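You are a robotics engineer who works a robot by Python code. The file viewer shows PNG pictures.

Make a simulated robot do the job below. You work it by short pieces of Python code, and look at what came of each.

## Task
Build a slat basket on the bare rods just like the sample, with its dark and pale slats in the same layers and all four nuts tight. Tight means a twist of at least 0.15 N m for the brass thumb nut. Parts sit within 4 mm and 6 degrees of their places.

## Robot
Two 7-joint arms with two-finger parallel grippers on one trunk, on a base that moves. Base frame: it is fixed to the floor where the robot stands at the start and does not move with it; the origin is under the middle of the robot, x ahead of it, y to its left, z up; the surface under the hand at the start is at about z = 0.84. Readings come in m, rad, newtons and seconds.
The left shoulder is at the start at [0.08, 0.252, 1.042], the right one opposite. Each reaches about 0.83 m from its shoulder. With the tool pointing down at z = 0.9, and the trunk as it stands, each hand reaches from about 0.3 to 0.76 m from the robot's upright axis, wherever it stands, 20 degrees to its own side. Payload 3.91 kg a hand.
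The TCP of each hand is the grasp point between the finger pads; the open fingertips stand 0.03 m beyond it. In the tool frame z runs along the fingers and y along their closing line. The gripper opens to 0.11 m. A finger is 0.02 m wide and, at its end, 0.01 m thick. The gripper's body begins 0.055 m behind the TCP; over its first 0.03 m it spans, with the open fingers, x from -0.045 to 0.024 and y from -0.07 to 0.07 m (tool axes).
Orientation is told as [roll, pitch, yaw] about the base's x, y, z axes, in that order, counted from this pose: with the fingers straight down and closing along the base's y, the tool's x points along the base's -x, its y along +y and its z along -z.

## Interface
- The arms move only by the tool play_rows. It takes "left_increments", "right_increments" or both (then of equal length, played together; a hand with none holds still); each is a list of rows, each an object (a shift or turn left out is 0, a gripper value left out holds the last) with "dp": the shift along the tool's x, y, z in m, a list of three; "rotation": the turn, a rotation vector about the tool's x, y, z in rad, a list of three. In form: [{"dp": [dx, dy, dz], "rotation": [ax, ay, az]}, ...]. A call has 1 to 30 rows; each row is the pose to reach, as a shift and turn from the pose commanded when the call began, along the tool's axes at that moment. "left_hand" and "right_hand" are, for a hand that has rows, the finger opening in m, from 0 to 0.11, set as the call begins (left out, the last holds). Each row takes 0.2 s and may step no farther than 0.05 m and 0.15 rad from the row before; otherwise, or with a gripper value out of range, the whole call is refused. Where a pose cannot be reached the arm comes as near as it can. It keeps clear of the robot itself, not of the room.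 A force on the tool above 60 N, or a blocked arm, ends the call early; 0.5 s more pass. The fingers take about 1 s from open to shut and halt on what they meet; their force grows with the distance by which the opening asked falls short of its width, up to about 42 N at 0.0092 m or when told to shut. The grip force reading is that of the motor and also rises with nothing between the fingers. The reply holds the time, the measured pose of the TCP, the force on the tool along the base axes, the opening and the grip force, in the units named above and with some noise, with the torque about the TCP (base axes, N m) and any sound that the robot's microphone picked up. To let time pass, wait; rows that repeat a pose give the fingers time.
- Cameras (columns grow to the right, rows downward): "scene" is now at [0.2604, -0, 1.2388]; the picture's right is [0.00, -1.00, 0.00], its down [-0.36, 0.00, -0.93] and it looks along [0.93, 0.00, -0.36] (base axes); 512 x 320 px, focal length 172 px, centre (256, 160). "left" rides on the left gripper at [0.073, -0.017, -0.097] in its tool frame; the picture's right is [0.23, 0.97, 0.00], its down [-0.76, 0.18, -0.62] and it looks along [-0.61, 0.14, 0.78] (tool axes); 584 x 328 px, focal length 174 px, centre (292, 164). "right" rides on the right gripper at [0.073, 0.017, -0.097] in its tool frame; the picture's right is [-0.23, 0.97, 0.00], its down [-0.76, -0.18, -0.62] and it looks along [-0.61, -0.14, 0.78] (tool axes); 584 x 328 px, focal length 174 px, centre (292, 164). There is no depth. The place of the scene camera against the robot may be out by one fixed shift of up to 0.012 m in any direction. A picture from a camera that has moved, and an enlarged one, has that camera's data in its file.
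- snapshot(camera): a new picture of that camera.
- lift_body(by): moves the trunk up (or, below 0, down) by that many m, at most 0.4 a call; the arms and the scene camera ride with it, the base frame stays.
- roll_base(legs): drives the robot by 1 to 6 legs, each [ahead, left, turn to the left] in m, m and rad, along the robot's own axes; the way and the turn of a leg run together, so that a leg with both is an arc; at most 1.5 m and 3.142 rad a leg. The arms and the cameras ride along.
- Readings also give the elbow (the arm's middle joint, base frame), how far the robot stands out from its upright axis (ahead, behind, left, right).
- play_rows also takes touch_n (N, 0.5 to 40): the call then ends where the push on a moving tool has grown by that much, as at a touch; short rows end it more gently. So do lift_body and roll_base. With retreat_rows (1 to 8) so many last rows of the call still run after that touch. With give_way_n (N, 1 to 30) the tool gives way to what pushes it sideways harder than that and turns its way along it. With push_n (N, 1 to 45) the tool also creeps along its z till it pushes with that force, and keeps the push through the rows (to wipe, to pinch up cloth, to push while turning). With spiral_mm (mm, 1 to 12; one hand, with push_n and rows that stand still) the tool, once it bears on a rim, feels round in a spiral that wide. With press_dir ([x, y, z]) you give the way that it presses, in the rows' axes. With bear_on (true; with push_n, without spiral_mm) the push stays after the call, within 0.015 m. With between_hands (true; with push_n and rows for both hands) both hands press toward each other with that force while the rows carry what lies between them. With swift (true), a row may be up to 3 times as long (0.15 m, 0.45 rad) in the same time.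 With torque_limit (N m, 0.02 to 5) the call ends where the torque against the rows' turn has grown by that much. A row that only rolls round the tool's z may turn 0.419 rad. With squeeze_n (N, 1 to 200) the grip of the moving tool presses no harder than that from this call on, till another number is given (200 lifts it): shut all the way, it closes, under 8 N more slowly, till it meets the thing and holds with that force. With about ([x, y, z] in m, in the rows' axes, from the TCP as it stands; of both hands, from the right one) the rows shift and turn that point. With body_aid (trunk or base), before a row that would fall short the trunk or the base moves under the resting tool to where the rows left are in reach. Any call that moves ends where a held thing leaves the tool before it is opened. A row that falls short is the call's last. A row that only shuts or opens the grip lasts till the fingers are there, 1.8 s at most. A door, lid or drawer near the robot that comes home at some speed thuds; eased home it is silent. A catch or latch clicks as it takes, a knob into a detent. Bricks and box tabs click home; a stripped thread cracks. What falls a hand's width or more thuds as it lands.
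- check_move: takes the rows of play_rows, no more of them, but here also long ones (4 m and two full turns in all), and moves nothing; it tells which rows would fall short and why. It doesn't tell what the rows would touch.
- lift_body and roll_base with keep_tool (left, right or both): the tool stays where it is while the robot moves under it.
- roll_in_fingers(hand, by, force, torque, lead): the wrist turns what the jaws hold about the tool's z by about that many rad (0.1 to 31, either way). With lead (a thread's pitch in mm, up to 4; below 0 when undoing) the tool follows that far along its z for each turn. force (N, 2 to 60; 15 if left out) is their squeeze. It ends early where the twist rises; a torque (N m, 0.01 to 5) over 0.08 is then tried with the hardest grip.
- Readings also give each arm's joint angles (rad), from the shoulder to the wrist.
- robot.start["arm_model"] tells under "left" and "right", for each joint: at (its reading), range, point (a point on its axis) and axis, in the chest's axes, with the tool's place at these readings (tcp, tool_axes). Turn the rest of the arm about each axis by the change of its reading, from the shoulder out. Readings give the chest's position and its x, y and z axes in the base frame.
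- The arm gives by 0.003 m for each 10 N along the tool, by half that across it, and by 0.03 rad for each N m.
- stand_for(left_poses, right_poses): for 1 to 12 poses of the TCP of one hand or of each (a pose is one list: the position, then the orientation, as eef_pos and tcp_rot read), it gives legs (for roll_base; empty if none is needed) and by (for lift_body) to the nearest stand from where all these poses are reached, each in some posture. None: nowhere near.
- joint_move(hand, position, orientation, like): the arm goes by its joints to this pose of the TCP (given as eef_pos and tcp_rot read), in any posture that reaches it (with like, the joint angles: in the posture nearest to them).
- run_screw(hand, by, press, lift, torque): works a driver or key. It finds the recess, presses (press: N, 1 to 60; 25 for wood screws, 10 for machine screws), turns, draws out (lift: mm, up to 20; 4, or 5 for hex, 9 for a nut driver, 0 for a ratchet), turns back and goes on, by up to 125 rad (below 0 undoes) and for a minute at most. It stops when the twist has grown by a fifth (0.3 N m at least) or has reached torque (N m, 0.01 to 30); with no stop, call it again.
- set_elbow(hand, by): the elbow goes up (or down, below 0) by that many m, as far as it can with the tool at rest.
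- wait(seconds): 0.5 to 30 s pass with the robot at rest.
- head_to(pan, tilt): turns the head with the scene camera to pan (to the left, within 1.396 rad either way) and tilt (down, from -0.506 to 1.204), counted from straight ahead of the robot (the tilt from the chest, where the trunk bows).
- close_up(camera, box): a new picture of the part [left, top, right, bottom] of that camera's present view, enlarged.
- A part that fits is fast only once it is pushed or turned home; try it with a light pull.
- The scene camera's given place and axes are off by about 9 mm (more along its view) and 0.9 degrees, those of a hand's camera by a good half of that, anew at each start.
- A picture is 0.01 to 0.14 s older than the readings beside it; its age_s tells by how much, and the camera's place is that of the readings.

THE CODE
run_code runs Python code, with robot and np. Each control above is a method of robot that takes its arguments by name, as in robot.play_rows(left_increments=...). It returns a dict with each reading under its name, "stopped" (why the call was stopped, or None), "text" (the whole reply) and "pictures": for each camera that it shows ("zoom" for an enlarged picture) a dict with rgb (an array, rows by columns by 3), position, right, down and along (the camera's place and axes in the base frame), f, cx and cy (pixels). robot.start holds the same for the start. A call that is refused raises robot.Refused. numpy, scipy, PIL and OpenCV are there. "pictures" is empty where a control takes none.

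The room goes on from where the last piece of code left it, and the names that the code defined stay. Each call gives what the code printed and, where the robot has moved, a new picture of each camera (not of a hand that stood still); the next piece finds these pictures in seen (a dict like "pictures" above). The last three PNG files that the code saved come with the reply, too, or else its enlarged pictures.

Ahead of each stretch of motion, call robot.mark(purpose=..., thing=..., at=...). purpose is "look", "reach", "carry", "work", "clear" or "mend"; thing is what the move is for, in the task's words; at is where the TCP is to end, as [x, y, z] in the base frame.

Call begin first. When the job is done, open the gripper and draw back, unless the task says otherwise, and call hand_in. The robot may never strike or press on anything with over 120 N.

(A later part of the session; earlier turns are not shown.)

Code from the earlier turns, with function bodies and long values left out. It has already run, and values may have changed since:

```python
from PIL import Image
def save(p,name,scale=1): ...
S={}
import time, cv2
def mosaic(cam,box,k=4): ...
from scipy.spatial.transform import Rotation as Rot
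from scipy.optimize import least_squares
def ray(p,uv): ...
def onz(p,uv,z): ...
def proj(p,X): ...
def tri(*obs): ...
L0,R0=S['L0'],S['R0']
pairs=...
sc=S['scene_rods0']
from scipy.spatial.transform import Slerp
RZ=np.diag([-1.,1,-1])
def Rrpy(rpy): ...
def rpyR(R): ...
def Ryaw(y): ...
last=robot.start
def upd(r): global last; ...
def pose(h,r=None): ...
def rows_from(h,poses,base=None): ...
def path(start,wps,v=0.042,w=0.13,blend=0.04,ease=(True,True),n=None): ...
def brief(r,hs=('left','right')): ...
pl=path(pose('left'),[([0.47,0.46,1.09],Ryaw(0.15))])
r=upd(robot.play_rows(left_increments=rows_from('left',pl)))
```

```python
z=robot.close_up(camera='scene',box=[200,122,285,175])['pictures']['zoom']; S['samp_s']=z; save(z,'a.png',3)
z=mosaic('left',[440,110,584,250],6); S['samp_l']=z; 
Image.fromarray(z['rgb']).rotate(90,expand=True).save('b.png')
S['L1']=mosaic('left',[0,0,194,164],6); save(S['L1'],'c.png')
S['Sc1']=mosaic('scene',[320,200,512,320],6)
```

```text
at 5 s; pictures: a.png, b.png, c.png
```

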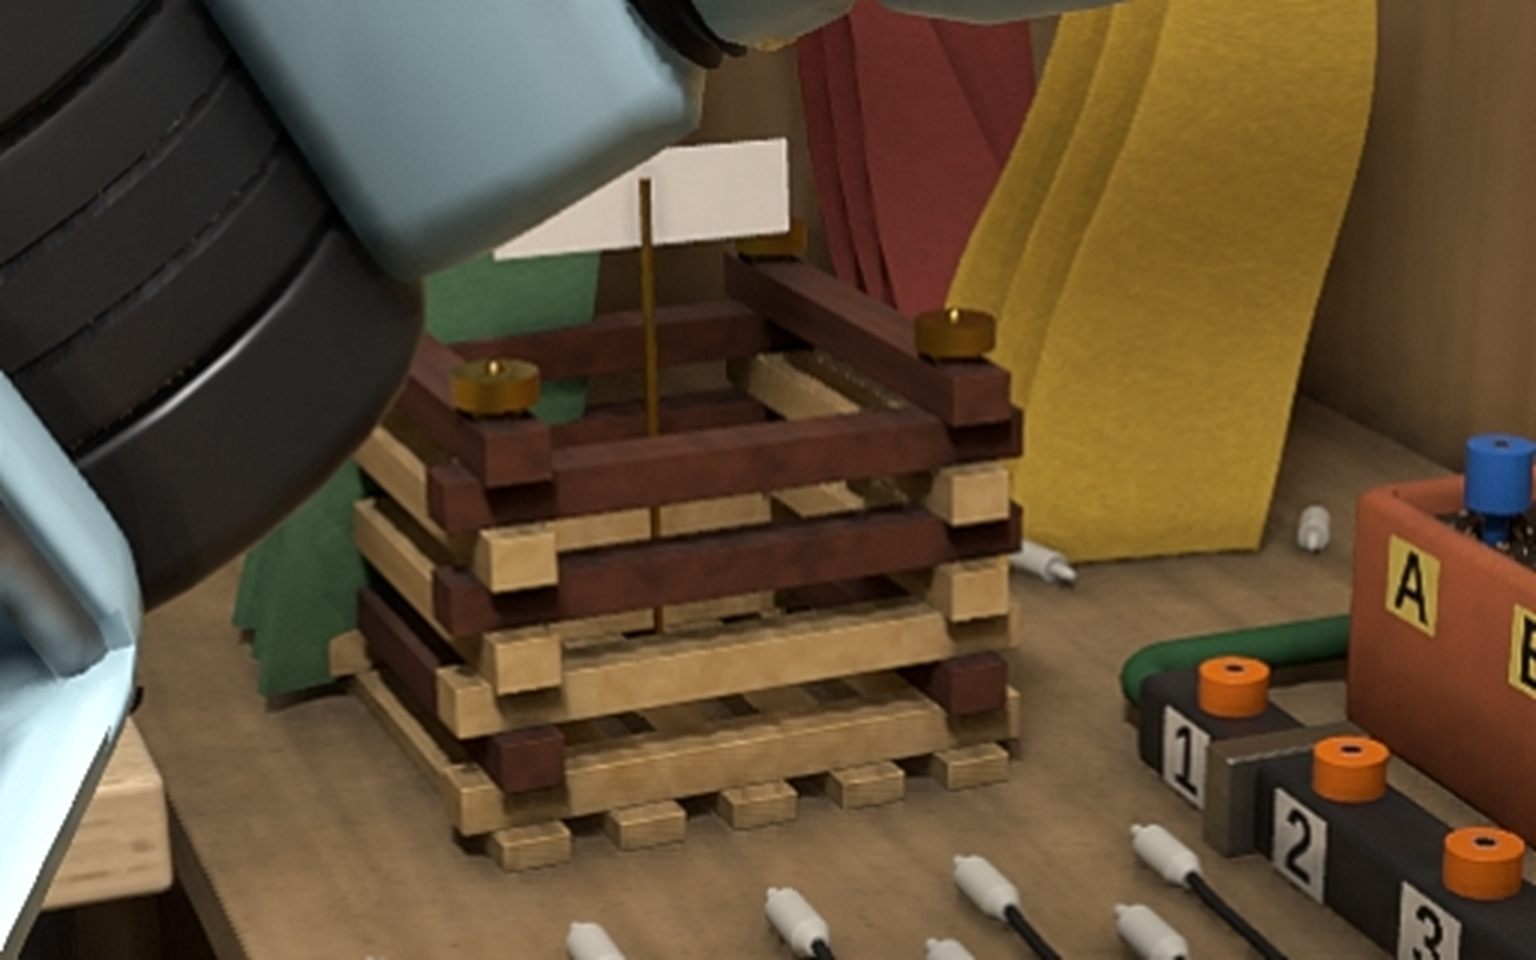

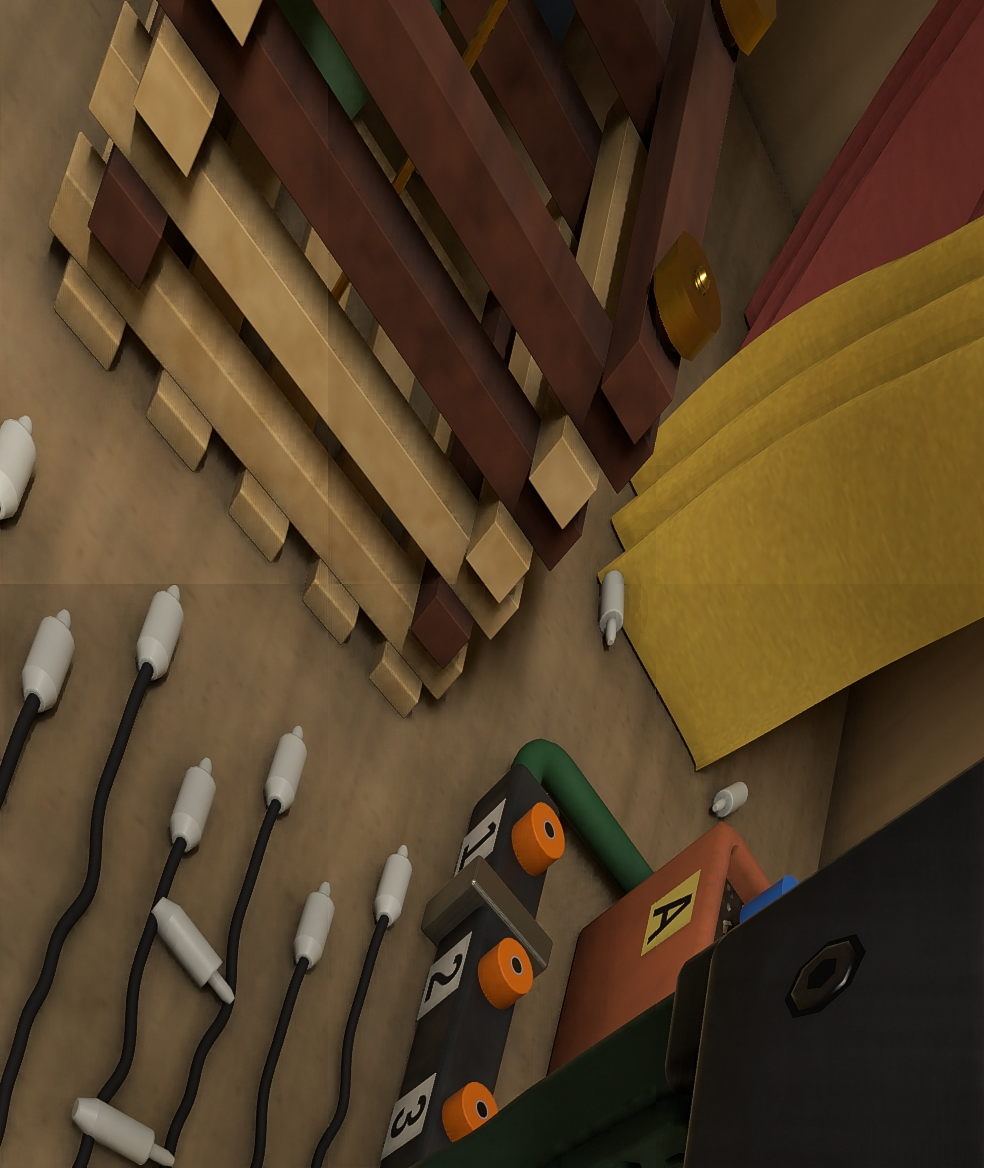

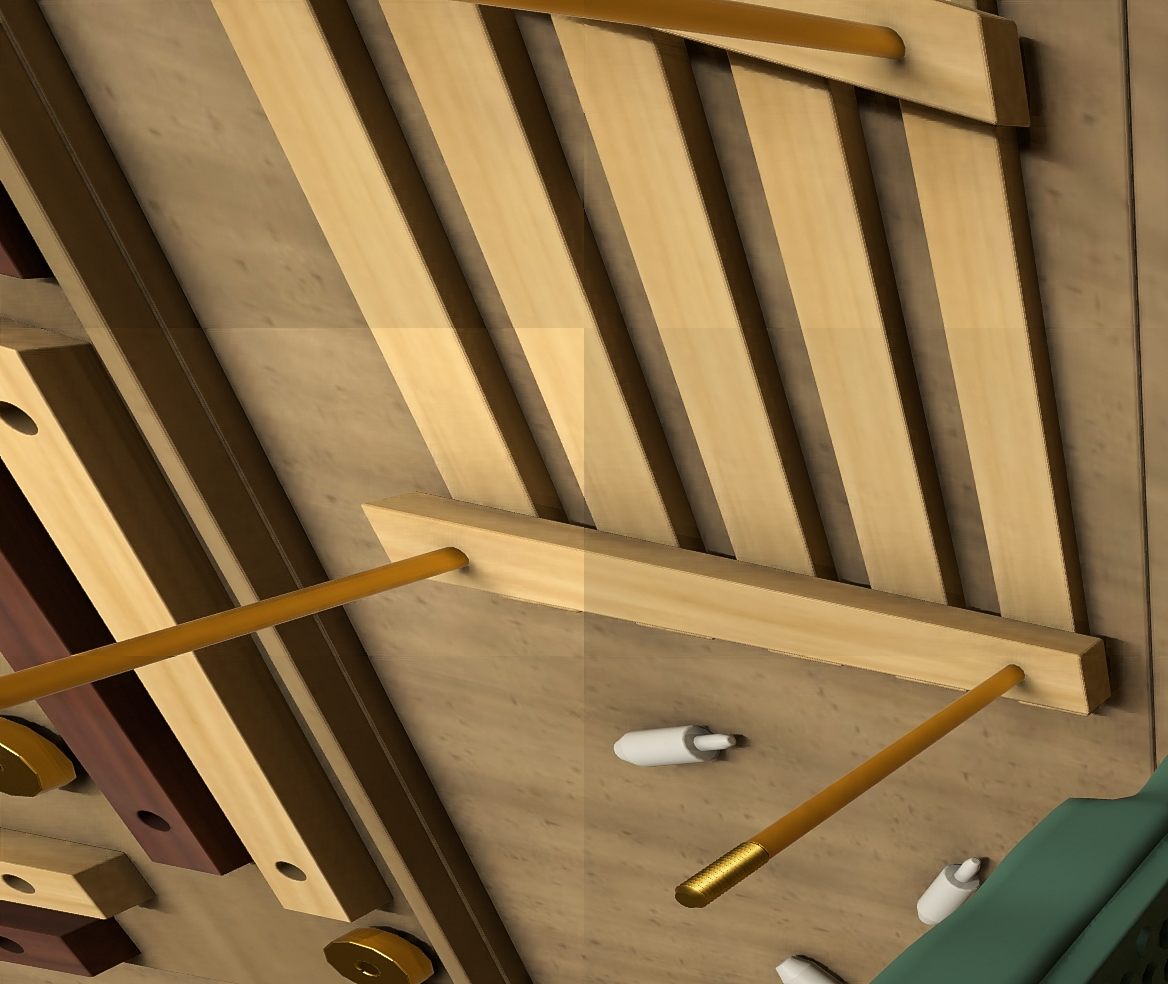

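```python
robot.mark(purpose='look',thing='slats and rods',at=[0.544,-0.297,1.087])
r=upd(robot.head_to(pan=0.0,tilt=0.75)); brief(r)
S['Sc2']=mosaic('scene',[100,40,440,253],6)
print({kk:(vv if kk not in('rgb',) else vv.shape) for kk,vv in S['Sc2'].items() if kk!='tiles'})
save(S['Sc2'],'a.png')
```

```text
t 6.5 stopped: None
  left pos [0.4697, 0.4592, 1.0871] rot [-0.003, 0.004, 0.151] F [0.6, -1.1, -0.1] M [0.02, 0.02, 0.02] w 0.1099 gf 0.1 q [2.871, 1.154, -1.798, 1.539, -1.283, 2.009, -2.573]
  right pos [0.5441, -0.2972, 1.087] rot [0.001, 0.0, 0.003] F [-0.2, -0.4, -0.7] M [-0.02, 0.0, -0.01] w 0.1105 gf 0.2 q [2.525, 0.766, -1.408, 1.436, -1.342, 2.014, -2.398]
  chest [0.0642, 0.0005, 1.0518] base [-0.0003, -0.0004, -0.003]
{'position': array([ 0.2458, -0.0001,  1.1953]), 'right': array([-0.0008, -1.    ,  0.    ]), 'down': array([-0.6822,  0.0006, -0.7312]), 'along': array([ 0.7312, -0.0006, -0.6822]), 'f': 1029.9, 'cx': 936.4, 'cy': 720.3, 'age_s': 0.046, 'rgb': (1280, 2048, 3), 'cam': 'scene'}
at 6 s; pictures: scene
```

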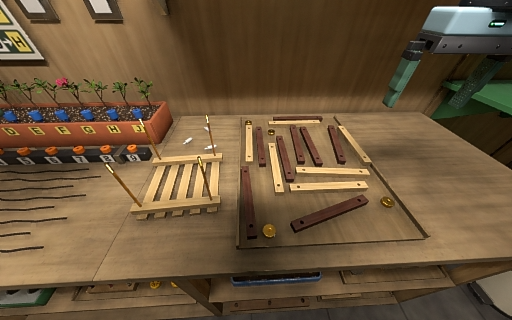

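View /workdir/runs/start0/a.png

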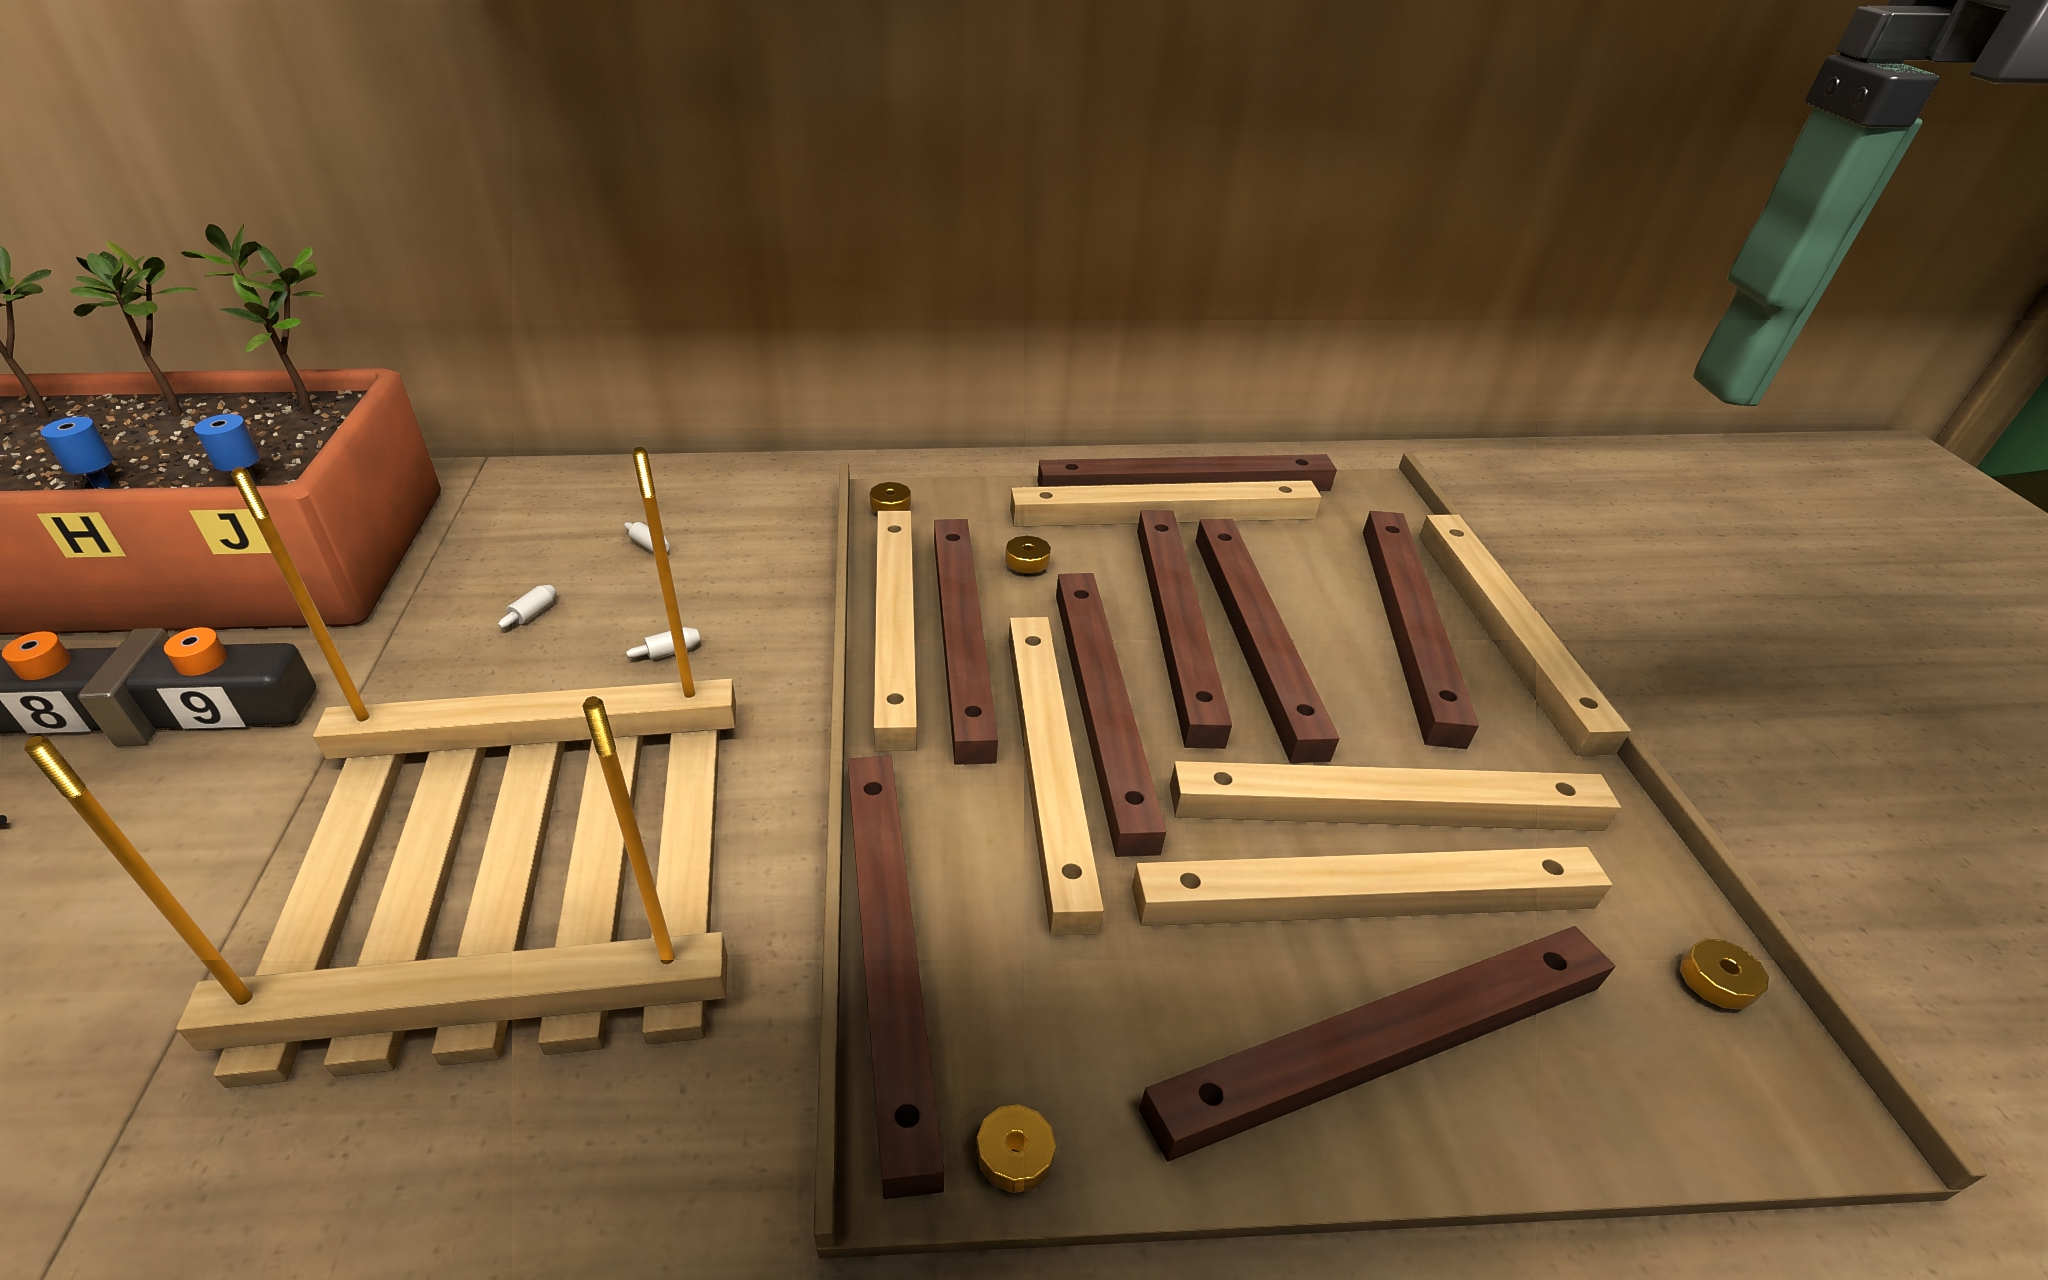

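```python
from scipy.ndimage import map_coordinates, gaussian_filter
def ellipse(p,uv,rad,it=3,sign=1):
    """centre of a dark hole near uv (continuous pixel coords); rad = about its largest radius"""
    im=p['rgb']; u,v=uv; m=int(rad*2.2)+4
    x0,y0=max(int(u)-m,0),max(int(v)-m,0)
    g=gaussian_filter(im[y0:int(v)+m,x0:int(u)+m,0].astype(float),0.8)
    c=np.array([u-0.5-x0,v-0.5-y0]); th=np.linspace(0,2*np.pi,72,endpoint=False); rr=np.arange(0.25*rad,1.45*rad,0.2)
    for k in range(it):
        X=c[0]+np.outer(np.cos(th),rr);Y=c[1]+np.outer(np.sin(th),rr)
        pr=map_coordinates(g,[Y,X],order=1,mode='nearest'); d=sign*np.gradient(pr,axis=1)
        d=gaussian_filter(d,(0,2))
        i=d.argmax(1); pts=np.c_[X[np.arange(72),i],Y[np.arange(72),i]]
        keep=np.ones(72,bool)
        for _ in range(4):
            (ex,ey),(a,b),ang=cv2.fitEllipse(pts[keep].astype(np.float32))
            t=np.radians(ang); q=(pts-[ex,ey])@np.array([[np.cos(t),-np.sin(t)],[np.sin(t),np.cos(t)]])
            e=(np.hypot(q[:,0]/(a/2),q[:,1]/(b/2))-1)*np.sqrt(a*b)/2
            keep=np.abs(e)<max(2.0*np.median(np.abs(e)),0.4)
        c=np.array([ex,ey])
    return np.array([ex+x0+0.5,ey+y0+0.5]),(a,b,ang),float(np.sqrt(np.mean(e[keep]**2))),keep.mean()
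OBS={}  # view -> {feature: uv}
def addobs(view,d,rad):
    o=OBS.setdefault(view,{})
    for k,uv in d.items():
        c,el,e,kf=ellipse(S[view],uv,rad)
        ok=np.linalg.norm(c-uv)<rad*0.6 and e<0.7 and kf>0.6
        if ok:o[k]=c
        else: print('bad',view,k,c,uv,np.round(el,1),e,kf)
addobs('Sc2',{'d1a':(1211,1093),'d1b':(1555,961),'p1a':(1190,880),'p1b':(1552,867),'p2a':(1222,778),'p2b':(1565,789),'d3a':(907,1115),'d3b':(872,788),'p5a':(1071,871),'d5a':(1134,797)},12)
addobs('Sc2',{'p3a':(1588,703),'p3b':(1456,533),'d2a':(1448,695),'d2b':(1392,529),'d7a':(1305,710),'d7b':(1224,537),'d6a':(1204,696),'d6b':(1161,527),'d5b':(1081,594),'p5b':(1033,640),'d4a':(973,711),'d4b':(953,537),'p4a':(895,698),'p4b':(894,528)},9)
addobs('Sc2',{'p6a':(1046,495),'p6b':(1285,489),'d8a':(1071,466),'d8b':(1301,462)},7)
addobs('L0',{'d1b':(198,383),'d1a':(457,339),'p1b':(190,455),'p1a':(462,492),'p2b':(172,515),'p3a':(143,582),'d2a':(257,604),'d3a':(656,366)},9)
addobs('L0',{'d3b':(678,598),'d4a':(609,646),'d4b':(623,787),'p4a':(663,664),'p4b':(664,799),'p5b':(567,695),'d5b':(532,728),'d6b':(469,776)},6.5)
addobs('R0',{'d1b':(699,81),'p1b':(666,240),'p1a':(1075,104),'p2b':(625,368),'p2a':(983,293),'p5a':(1215,80),'d5a':(1096,234),'d3b':(1418,167),'d4a':(1240,337),'p4a':(1329,337)},14)
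addobs('R0',{'p3a':(575,503),'d2a':(709,482),'d4b':(1164,613),'p4b':(1227,614),'p5b':(1130,469),'d5b':(1051,553),'d7a':(861,426),'d6a':(965,423)},9.5)
addobs('R0',{'p3b':(644,715),'d2b':(703,709),'d7b':(871,667),'p6b':(793,744),'d8b':(766,784)},7)
addobs('L1',{'d4b':(153,820),'p4b':(290,871),'p6a':(18,883)},17)
def crops(items,sz=40,k=4,cols=8):
    tiles=[]
    for p,uv,marks in items:
        x0,y0=int(uv[0])-sz//2,int(uv[1])-sz//2
        im=np.array(Image.fromarray(p['rgb']).crop((x0,y0,x0+sz,y0+sz)).resize((sz*k,sz*k),Image.BICUBIC))
        for m in marks: cv2.drawMarker(im,(int((m[0]-x0)*k),int((m[1]-y0)*k)),(0,255,0),cv2.MARKER_CROSS,9,1)
        tiles.append(im)
    while len(tiles)%cols: tiles.append(np.zeros_like(tiles[0]))
    return np.vstack([np.hstack(tiles[i:i+cols]) for i in range(0,len(tiles),cols)])
Image.fromarray(crops([(S[v],uv,[uv]) for v in OBS for uv in OBS[v].values()],40,3,12)).save('a.png')
save(S['Sc1'],'b.png')
```

```text
at 6 s; pictures: a.png, b.png
```

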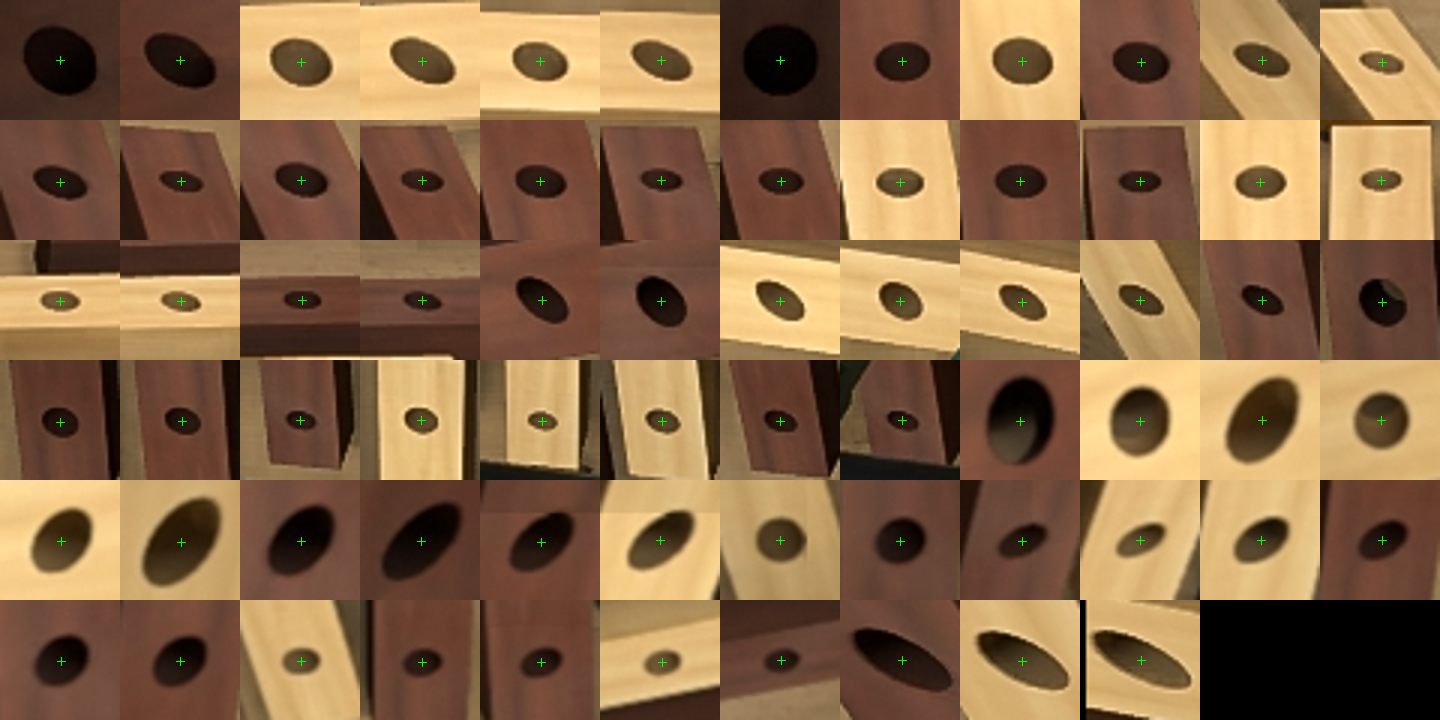

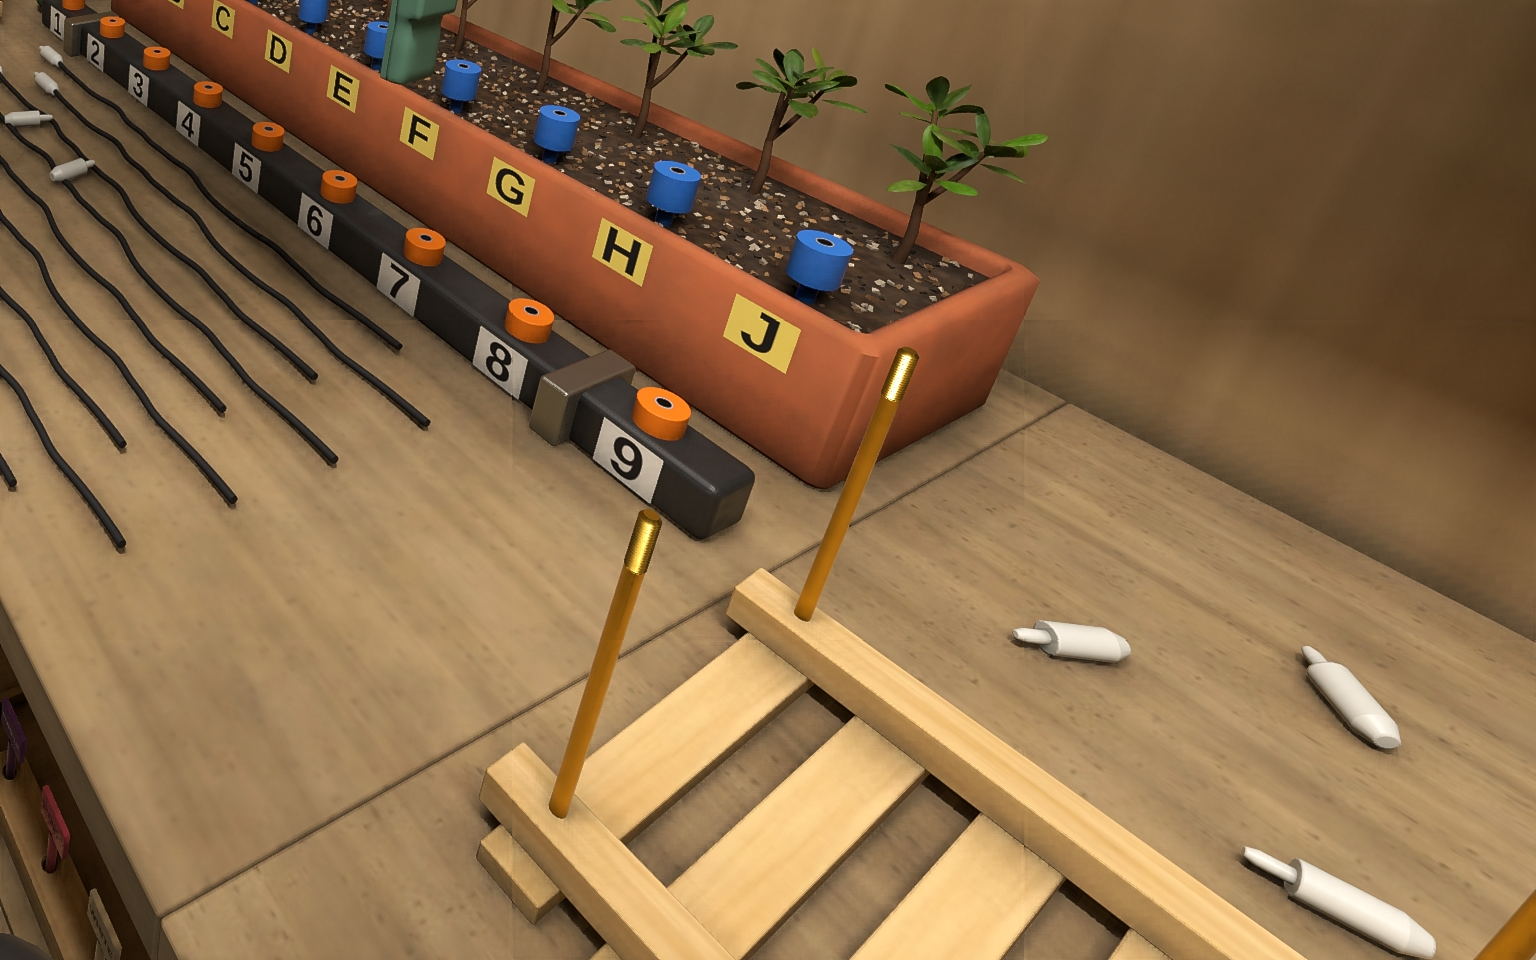

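```python
rodpx={'Sc2':{'NRt':(592,703),'NLt':(36,742),'FRt':(640,451),'FLt':(239,473),'NRb':(667,958),'NLb':(243,998),'FRb':(689,693),'FLb':(362,717)},
'Sc1':{'NLt':(651,516),'FLt':(907,353),'NLb':(558,811),'FLb':(803,615)},
'L0':{'NRt':(786,622),'FRt':(782,828),'FLt':(1028,843),'NRb':(805,501),'NLb':(1047,523),'FRb':(798,689),'FLb':(998,702)},
'L1':{'FLt':(688,896),'FLb':(1013,674),'FRb':(455,558),'NLb':(890,43)},
'R0':{'FRb':(1603,283)}}
items=[(S[v],uv,[uv]) for v in rodpx for uv in rodpx[v].values()]
Image.fromarray(crops(items,40,5,8)).save('a.png')
print([(v,k) for v in rodpx for k in rodpx[v]])
```

```text
[('Sc2', 'NRt'), ('Sc2', 'NLt'), ('Sc2', 'FRt'), ('Sc2', 'FLt'), ('Sc2', 'NRb'), ('Sc2', 'NLb'), ('Sc2', 'FRb'), ('Sc2', 'FLb'), ('Sc1', 'NLt'), ('Sc1', 'FLt'), ('Sc1', 'NLb'), ('Sc1', 'FLb'), ('L0', 'NRt'), ('L0', 'FRt'), ('L0', 'FLt'), ('L0', 'NRb'), ('L0', 'NLb'), ('L0', 'FRb'), ('L0', 'FLb'), ('L1', 'FLt'), ('L1', 'FLb'), ('L1', 'FRb'), ('L1', 'NLb'), ('R0', 'FRb')]
at 6 s; pictures: a.png
```

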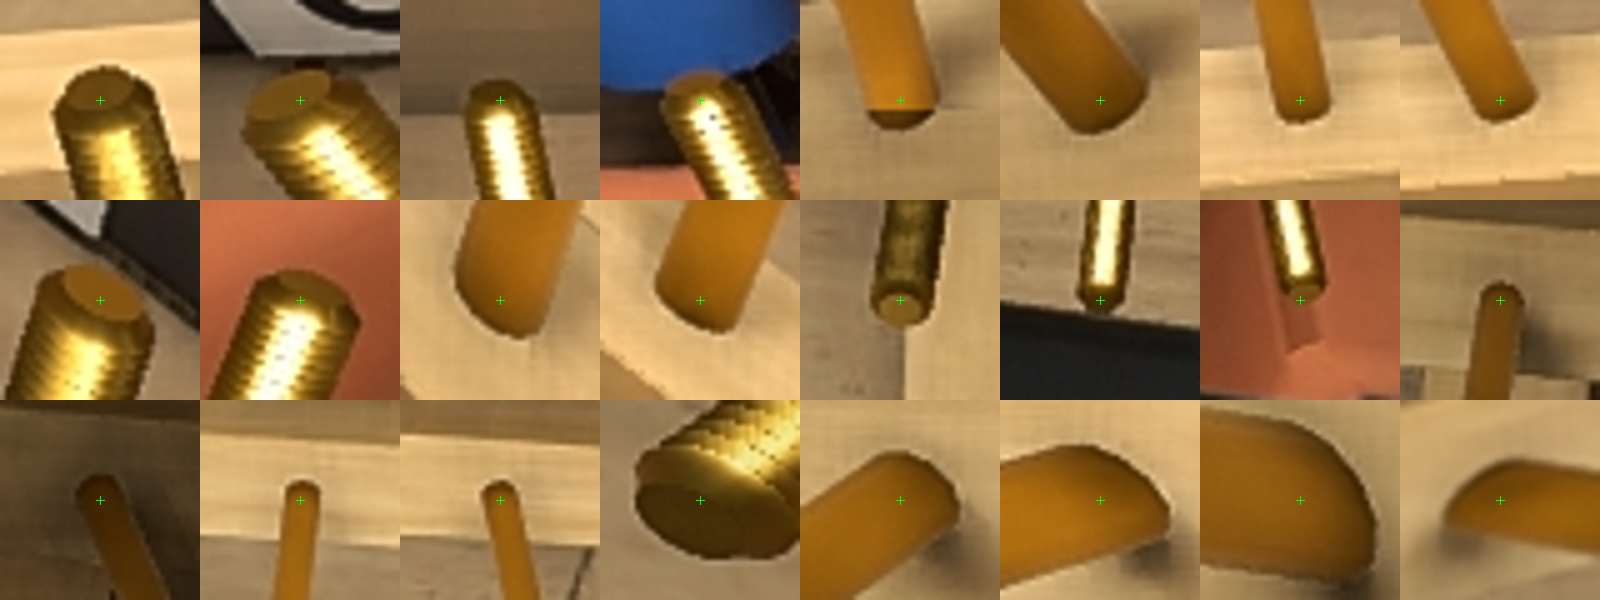

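```python
off={'Sc2':{'NRt':(.4,-2.4),'NLt':(-2,-.8),'FRt':(-.4,-2),'FLt':(-1,-3.4),'NRb':(.6,.6),'NLb':(1,-.4),'FRb':(.6,.6),'FLb':(.2,-.2)},
'Sc1':{'NLt':(.4,-1.4),'FLt':(2.4,-2),'NLb':(.4,-2),'FLb':(-.4,-.6)},
'L0':{'NRt':(0,2.2),'FRt':(.2,.6),'FLt':(1,-1.2),'NRb':(.4,.4),'NLb':(-.2,-1),'FRb':(.4,-1),'FLb':(0,-1.2)},
'L1':{'FLt':(-2,4),'FLb':(1.6,-2),'FRb':(-1,-1.6),'NLb':(-2,0)},'R0':{'FRb':(2,-.6)}}
for v in rodpx:
    for k in rodpx[v]: OBS.setdefault(v,{})[k]=np.array(rodpx[v][k])+off[v][k]
SL=['d1','d2','d3','d4','d5','d6','d7','d8','p1','p2','p3','p4','p5','p6']
CAL={'scene':np.zeros(6),'left':np.zeros(6),'right':np.zeros(6),'shift':np.zeros(3)}
def cor(p,cal=None,extra=None):
    cal=cal or CAL; c=cal[p['cam']]
    A=np.stack([p['right'],p['down'],p['along']],1); A=Rot.from_matrix(A).as_matrix()
    o=p['position']+A@c[:3]
    if p['cam']=='scene': o=o+cal['shift']
    A=A@Rot.from_rotvec(c[3:]).as_matrix()
    if extra is not None:
        o=o+extra[:3]; A=Rot.from_rotvec(extra[3:]).as_matrix()@A
    q=dict(p); q.update(position=o,right=A[:,0],down=A[:,1],along=A[:,2]); return q
def rodpts(b):
    x,y,a,Lr,zb,zt=b; ex=np.array([np.cos(a),np.sin(a),0]); ey=np.array([-np.sin(a),np.cos(a),0]); o={}
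    for n,sx,sy in(('NR',-1,-1),('NL',-1,1),('FR',1,-1),('FL',1,1)):
        c=np.array([x,y,0])+Lr/2*(sx*ex+sy*ey); o[n+'b']=c+[0,0,zb]; o[n+'t']=c+[0,0,zt]
    return o
SLAT={}
for s in SL:
    a,b=[onz(S['Sc2'],OBS['Sc2'][s+e],0.868) for e in 'ab']; SLAT[s]=np.r_[(a+b)[:2]/2,np.arctan2(*(b-a)[1::-1])]
GEO={'L':0.15,'zs':0.868,'base':np.array([0.54,0.18,0.08,0.15,0.865,0.975])}
def feats(slat,geo):
    F=rodpts(geo['base'])
    for s,(x,y,a) in slat.items():
        d=geo['L']/2*np.array([np.cos(a),np.sin(a),0]); c=np.array([x,y,geo['zs']]); F[s+'a']=c-d;F[s+'b']=c+d
    return F
EXT={}
def BA(verbose=True):
    global CAL,SLAT,GEO
    views=list(OBS); sl=list(SLAT)
    x0=np.r_[CAL['scene'],CAL['left'],CAL['right'],CAL['shift'],GEO['L'],GEO['zs'],GEO['base'],np.concatenate([SLAT[s] for s in sl]),np.concatenate([EXT.get(v,np.zeros(6)) for v in views])]
    def un(x):
        cal={'scene':x[:6],'left':x[6:12],'right':x[12:18],'shift':x[18:21]}; geo={'L':x[21],'zs':x[22],'base':x[23:29]}
        slat={s:x[29+3*i:32+3*i] for i,s in enumerate(sl)}; n=29+3*len(sl)
        return cal,geo,slat,{v:x[n+6*i:n+6*i+6] for i,v in enumerate(views)}
    def res(x,rep=False):
        cal,geo,slat,ext=un(x); F=feats(slat,geo); o=[]
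        for v in views:
            ks=list(OBS[v]); q=cor(S[v],cal,ext[v]); e=proj(q,np.array([F[k] for k in ks]))-np.array([OBS[v][k] for k in ks])
            sg=np.array([0.8 if k[0] in 'NF' else 0.35 for k in ks]); o.append((e/sg[:,None]).ravel())
            o.append(ext[v]/np.r_[[0.00015]*3,[0.0004]*3])
            if rep: print(v,len(ks),'rms %.2f'%np.sqrt((e**2).mean()),'worst',ks[np.abs(e).max(1).argmax()],'%.2f'%np.abs(e).max(),'ext',ext[v]*1000)
        o+=[cal['scene']/np.r_[.005,.005,.007,[.009]*3],cal['left']/np.r_[[.003]*3,[.005]*3],cal['right']/np.r_[[.003]*3,[.005]*3],cal['shift']/.006,[(geo['L']-geo['base'][3])/0.0001]]
        return np.concatenate(o)
    so=least_squares(res,x0,loss='soft_l1',f_scale=2,x_scale=1e-3)
    CAL,GEO,SLAT,e=un(so.x); EXT.update(e)
    if verbose:
        res(so.x,True); sd=np.sqrt(np.diag(np.linalg.inv(so.jac.T@so.jac)))
        for k in CAL: print(k,CAL[k]*1000)
        print(GEO); print('sd right',sd[12:18]*1000,'sd geo',sd[21:29]*1000)
BA()
for s in SL: print(s,SLAT[s])
```

```text
Sc2 36 rms 0.24 worst NRb 1.45 ext [-0.0092  0.0082 -0.0249  0.0932  0.0747  0.0191]
L0 23 rms 0.16 worst NRb 0.45 ext [-0.0055 -0.0239 -0.1249  0.2428  0.1111 -0.2674]
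R0 24 rms 0.40 worst FRb 2.67 ext [ 0.0003 -0.0016  0.003   0.033   0.0286  0.0336]
L1 7 rms 0.53 worst NLb 1.59 ext [ 0.0034  0.0238  0.121  -0.1802 -0.0862  0.2465]
Sc1 4 rms 0.32 worst FLt 0.65 ext [ 0.011  -0.0066  0.025   0.041  -0.1206 -0.0408]
scene [  5.7103   2.2999  -1.8764   3.485   -2.0418 -12.6176]
left [-0.439  -0.4671  1.2207  7.2464  5.9981 11.9952]
right [-0.592   0.9603 -0.79    6.606   8.3345 -1.6346]
shift [2.9967 2.6359 0.1197]
{'L': np.float64(0.1501635531087838), 'zs': np.float64(0.8661638489696217), 'base': array([0.5317, 0.181 , 0.129 , 0.1501, 0.8678, 0.9961])}
sd right [2.1187 2.1467 2.1333 0.8516 1.1793 1.1304] sd geo [0.1911 2.1309 2.099  2.0257 1.3072 0.1875 2.127  2.1069]
d1 [ 0.4437 -0.167  -1.1971]
d2 [ 0.6968 -0.2603 -0.1334]
d3 [0.4817 0.0152 0.1298]
d4 [ 0.6821 -0.0153  0.0611]
d5 [ 0.6275 -0.0845  0.0603]
d6 [ 0.6949 -0.1327 -0.0135]
d7 [ 0.6859 -0.1737  0.0609]
d8 [ 0.8458 -0.1618 -1.506 ]
p1 [ 0.5119 -0.1806 -1.5095]
p2 [ 0.5628 -0.2051 -1.5978]
p3 [ 0.6934 -0.3119  0.0622]
p4 [0.6905 0.0205 0.0413]
p5 [ 0.5864 -0.0549  0.0456]
p6 [ 0.8107 -0.1428 -1.5014]
at 6 s; pictures: none, as the robot has not moved
```

```python
q=cor(S['Sc2'],extra=EXT['Sc2']); zs=GEO['zs']
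# p1 corners
c=[onz(q,uv,zs) for uv in [(1137,863),(1589,847),(1612,884),(1141,901)]]; print(np.array(c),[np.linalg.norm(c[i]-c[(i+1)%4]) for i in range(4)])
def zbelow(q,X,uv):
    o,d=ray(q,uv); t=((X-o)[:2]@d[:2])/(d[:2]@d[:2]); return (o+t*d)[2]
print('slat bottom',zbelow(q,c[3],(1139,924)))
c2=onz(q,(1102,911),zs); print(zbelow(q,c2,(1102,933)))
el=ellipse(S['Sc2'],OBS['Sc2']['d3a'],12); print('hole dia',el[1][1]*((feats(SLAT,GEO)['d3a']-q['position'])@q['along'])/q['f'],el)
l0=cor(S['L0'],extra=EXT['L0'])
print('bench edge',[onz(l0,uv,0.844) for uv in [(0,80),(900,245),(1700,393)]])
print('bench back',[onz(q,uv,0.844) for uv in [(490,457),(1900,432)]])
print('tray',[onz(q,uv,0.85) for uv in [(836,1238),(1955,1190),(848,478),(1400,470)]])
for k,a,b in [('nutA',(1730,966),(60,355)),('nutB',(1016,1140),(589,335)),('nutC',(1028,548),(570,771))]:
    print(k,tri((q,a),(l0,b)))
r0=cor(S['R0'],extra=EXT['R0'])
print('nutD',tri((q,(890,492)),(r0,(1204,671))), 'nutA',tri((q,(1730,966)),(r0,(516,135))))
AM=robot.start['arm_model']
def chest(r=None):
    r=r or last
    return np.array(r['chest position']),np.array(r['chest axes']).T
def FK(h,qq,full=False):
    m=AM[h]; R=np.eye(3); t=np.zeros(3); ax=[];pt=[]
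    for a,p,q0,qi in zip(m['axis'],m['point'],m['at'],qq):
        a=np.array(a)/np.linalg.norm(a); p=np.array(p); ax.append(R@a); pt.append(R@p+t)
        Ri=Rot.from_rotvec(a*(qi-q0)).as_matrix(); t=t+R@(p-Ri@p); R=R@Ri
    P=R@np.array(m['tcp'])+t; RR=R@np.array(m['tool_axes']).T
    return (P,RR,np.array(ax),np.array(pt)) if full else (P,RR)
for h in('left','right'):
    P,RR,ax,pt=FK(h,last[h+'_joint angles'],True); cp,cR=chest(); print(h,cp+cR@P,rpyR(cR@RR),last[h+'_eef_pos']); print(cp+pt@cR.T)
for ps in ([[0.846,-0.162,0.885,0,0,1.6]],[[0.75,-0.25,0.885,0,0,0]],[[0.80,-0.25,0.885,0,0,0]]):
    print(ps,robot.stand_for(right_poses=ps)['text'])
print(robot.stand_for(right_poses=[[0.75,-0.25,0.885,0,0,0]],left_poses=[[0.75,0.25,0.885,0,0,0]])['text'])
print(robot.stand_for(right_poses=[[0.80,-0.25,0.885,0,0,0]],left_poses=[[0.80,0.25,0.885,0,0,0]])['text'])
print(robot.stand_for(right_poses=[[0.85,-0.25,0.885,0,0,0]],left_poses=[[0.85,0.25,0.885,0,0,0]])['text'])
```

```text
[[ 0.5162 -0.0853  0.8662]
 [ 0.5277 -0.2755  0.8662]
 [ 0.5083 -0.2759  0.8662]
 [ 0.4969 -0.0843  0.8662]] [np.float64(0.1904870665971546), np.float64(0.019392546795637945), np.float64(0.19191736349455985), np.float64(0.019288333614797863)]
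slat bottom 0.851547751064621
0.8522538804284457
hole dia 0.008292732939198194 (array([ 907.2477, 1116.011 ]), (23.630704879760742, 24.978410720825195, 81.4105453491211), 0.13161829389429247, np.float64(1.0))
bench edge [array([ 0.3528, -0.2945,  0.844 ]), array([0.3252, 0.1217, 0.844 ]), array([0.2941, 0.6029, 0.844 ])]
bench back [array([0.8856, 0.3071, 0.844 ]), array([ 0.9464, -0.7024,  0.844 ])]
tray [array([0.3744, 0.0274, 0.85  ]), array([ 0.3942, -0.3435,  0.85  ]), array([0.8523, 0.0581, 0.85  ]), array([ 0.8714, -0.3119,  0.85  ])]
nutA (array([ 0.4715, -0.3042,  0.8641]), array([0.0001, 0.0001]))
nutB (array([ 0.3996, -0.03  ,  0.865 ]), array([0.0006, 0.0006]))
nutC (array([ 0.7476, -0.0534,  0.8653]), array([0.0006, 0.0006]))
nutD (array([0.8126, 0.0282, 0.8624]), array([0.0007, 0.0007])) nutA (array([ 0.4713, -0.3042,  0.8641]), array([0.0002, 0.0002]))
left [0.4697 0.4598 1.0888] [-0.0033  0.0047  0.1514] [0.4697, 0.4592, 1.0871]
[[0.0809 0.1825 1.0408]
 [0.0809 0.2525 1.0408]
 [0.1114 0.3438 1.0672]
 [0.2072 0.545  1.1416]
 [0.2972 0.5368 1.1906]
 [0.4705 0.4606 1.2788]
 [0.4703 0.4603 1.2238]]
right [ 0.5437 -0.2963  1.0871] [0.0007 0.0003 0.0006] [0.5441, -0.2972, 1.087]
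[[ 0.0809 -0.1815  1.0408]
 [ 0.0809 -0.2515  1.0408]
 [ 0.148  -0.3207  1.0667]
 [ 0.322  -0.4609  1.1392]
 [ 0.405  -0.4242  1.1875]
 [ 0.5438 -0.2965  1.2771]
 [ 0.5438 -0.2964  1.2222]]
[[0.846, -0.162, 0.885, 0, 0, 1.6]] legs: [[0.0, -0.075, 0.0], [0.0, 0.0, 1.047]]
by: 0.0
[[0.75, -0.25, 0.885, 0, 0, 0]] legs: [[0.0, -0.075, 0.0], [0.0, 0.0, 1.047]]
by: 0.0
[[0.8, -0.25, 0.885, 0, 0, 0]] legs: [[0.0, -0.15, 0.0], [0.0, 0.0, 1.047]]
by: 0.0
legs: None
by: None
legs: None
by: None
legs: None
by: None
at 6 s; pictures: scene
```

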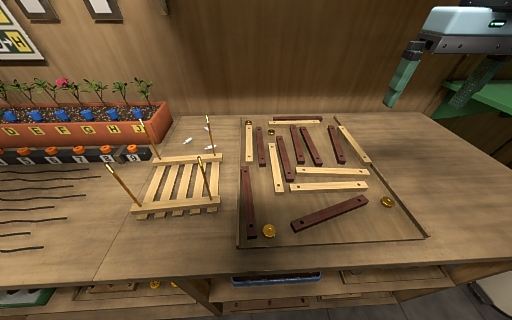

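```python
for P,y in (([0.846,-0.162,0.885],1.6),([0.75,-0.25,0.885],0),([0.69,0.02,0.885],0.04),([0.522,0.255,1.03],0.129),([0.522,0.255,0.90],0.129),([0.606,0.19,1.03],1.7),([0.606,0.19,1.03],-1.44)):
    print(P,y,robot.check_move(right_increments=rows_from('right',[(np.array(P),Ryaw(y))]))['text'])
for x in (0.70,0.71,0.72,0.73,0.74):
    print(x,robot.stand_for(right_poses=[[x,-0.25,0.885,0,0,0]],left_poses=[[x,0.25,0.885,0,0,0]])['text'].replace('\n',' '))
for z in (0.6,0.7,1.2,1.3):
    print(z,robot.stand_for(right_poses=[[0.72,-0.25,z,0,0,0]],left_poses=[[0.72,0.25,z,0,0,0]])['text'].replace('\n',' '))
```

```text
[0.846, -0.162, 0.885] 1.6 right hand would fall short: row 1 (row 1: joint 7 at its end (1 is at the shoulder); short by 0.276 m and 1.134 rad; no clear posture reaches the last pose from here; it does with the base 0.2 m ahead and 0.0 to the left; with body_aid the robot looks for a place from which the rows are in reach)
[0.75, -0.25, 0.885] 0 right hand would fall short: row 1 (row 1: joint 7 at its end (1 is at the shoulder); short by 0.042 m and 0.0 rad; no clear posture reaches the last pose from here; it does with the base 0.1 m ahead and 0.0 to the left; it does with the tool turned by [0.0, -0.524, 0.0] rad about the base axes; with body_aid the robot looks for a place from which the rows are in reach)
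[0.69, 0.02, 0.885] 0.04 right hand would fall short: row 1 (row 1: the arm is stretched; short by 0.047 m and 0.0 rad; no clear posture reaches the last pose from here; it does with the base 0.1 m ahead and 0.0 to the left; it does with the tool turned by [0.384, -0.349, 0.0] rad about the base axes; with body_aid the robot looks for a place from which the rows are in reach)
[0.522, 0.255, 1.03] 0.129 right hand would fall short: row 1 (row 1: the arm would meet the robot's body; short by 0.165 m and 0.035 rad; no clear posture reaches the last pose from here; it does with the base 0.141 m ahead and 0.141 to the left; with body_aid the robot looks for a place from which the rows are in reach)
[0.522, 0.255, 0.9] 0.129 right hand would fall short: row 1 (row 1: the arm would meet the robot's body; short by 0.145 m and 0.035 rad; no clear posture reaches the last pose from here; it does with the base 0.141 m ahead and 0.141 to the left; with body_aid the robot looks for a place from which the rows are in reach)
[0.606, 0.19, 1.03] 1.7 right hand would fall short: row 1 (row 1: joint 6, 7 at its end (1 is at the shoulder); short by 0.234 m and 0.803 rad; no clear posture reaches the last pose from here; it does with the base 0.141 m ahead and 0.141 to the left; with body_aid the robot looks for a place from which the rows are in reach)
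[0.606, 0.19, 1.03] -1.44 right hand would fall short: row 1 (row 1: the arm would meet the robot's body; short by 0.145 m and 0.419 rad; no clear posture reaches the last pose from here; it does with the base 0.141 m ahead and 0.141 to the left; with body_aid the robot looks for a place from which the rows are in reach)
0.7 legs: None by: None
0.71 legs: None by: None
0.72 legs: None by: None
0.73 legs: None by: None
0.74 legs: None by: None
0.6 legs: [] by: -0.3
0.7 legs: [] by: -0.3
1.2 legs: None by: None
1.3 legs: None by: None
at 6 s; pictures: scene
```

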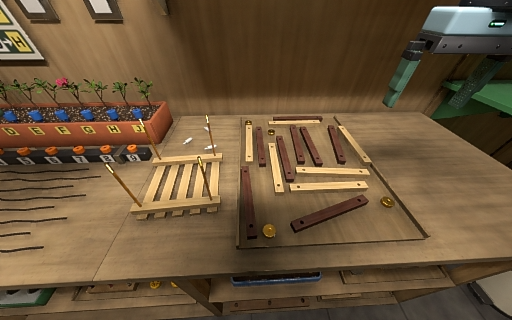

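```python
robot.mark(purpose='look',thing='room between base and bench',at=[0.544,-0.297,1.087])
r=upd(robot.head_to(pan=0.0,tilt=1.2)); brief(r)
S['down']=mosaic('scene',[0,0,512,320],3); save(S['down'],'a.png')
print({kk:(vv if kk not in('rgb',) else vv.shape) for kk,vv in S['down'].items() if kk!='tiles'})
```

```text
t 7.8 stopped: None
  left pos [0.4697, 0.4592, 1.0871] rot [-0.003, 0.004, 0.151] F [-0.4, 0.2, -0.2] M [-0.01, 0.0, 0.02] w 0.1099 gf 0.0 q [2.871, 1.154, -1.798, 1.539, -1.283, 2.009, -2.573]
  right pos [0.5441, -0.2972, 1.087] rot [0.001, 0.0, 0.003] F [0.6, 0.1, 0.4] M [-0.02, 0.01, 0.0] w 0.1105 gf 0.1 q [2.525, 0.766, -1.408, 1.436, -1.342, 2.014, -2.398]
  chest [0.0642, 0.0005, 1.0518] base [-0.0003, -0.0004, -0.003]
{'position': array([ 0.2096, -0.0001,  1.1574]), 'right': array([-0.0009, -1.    ,  0.    ]), 'down': array([-0.9323,  0.0008, -0.3616]), 'along': array([ 0.3616, -0.0003, -0.9323]), 'f': 514.6, 'cx': 767.8, 'cy': 479.9, 'age_s': 0.042, 'rgb': (960, 1536, 3), 'cam': 'scene'}
at 8 s; pictures: scene, a.png
```

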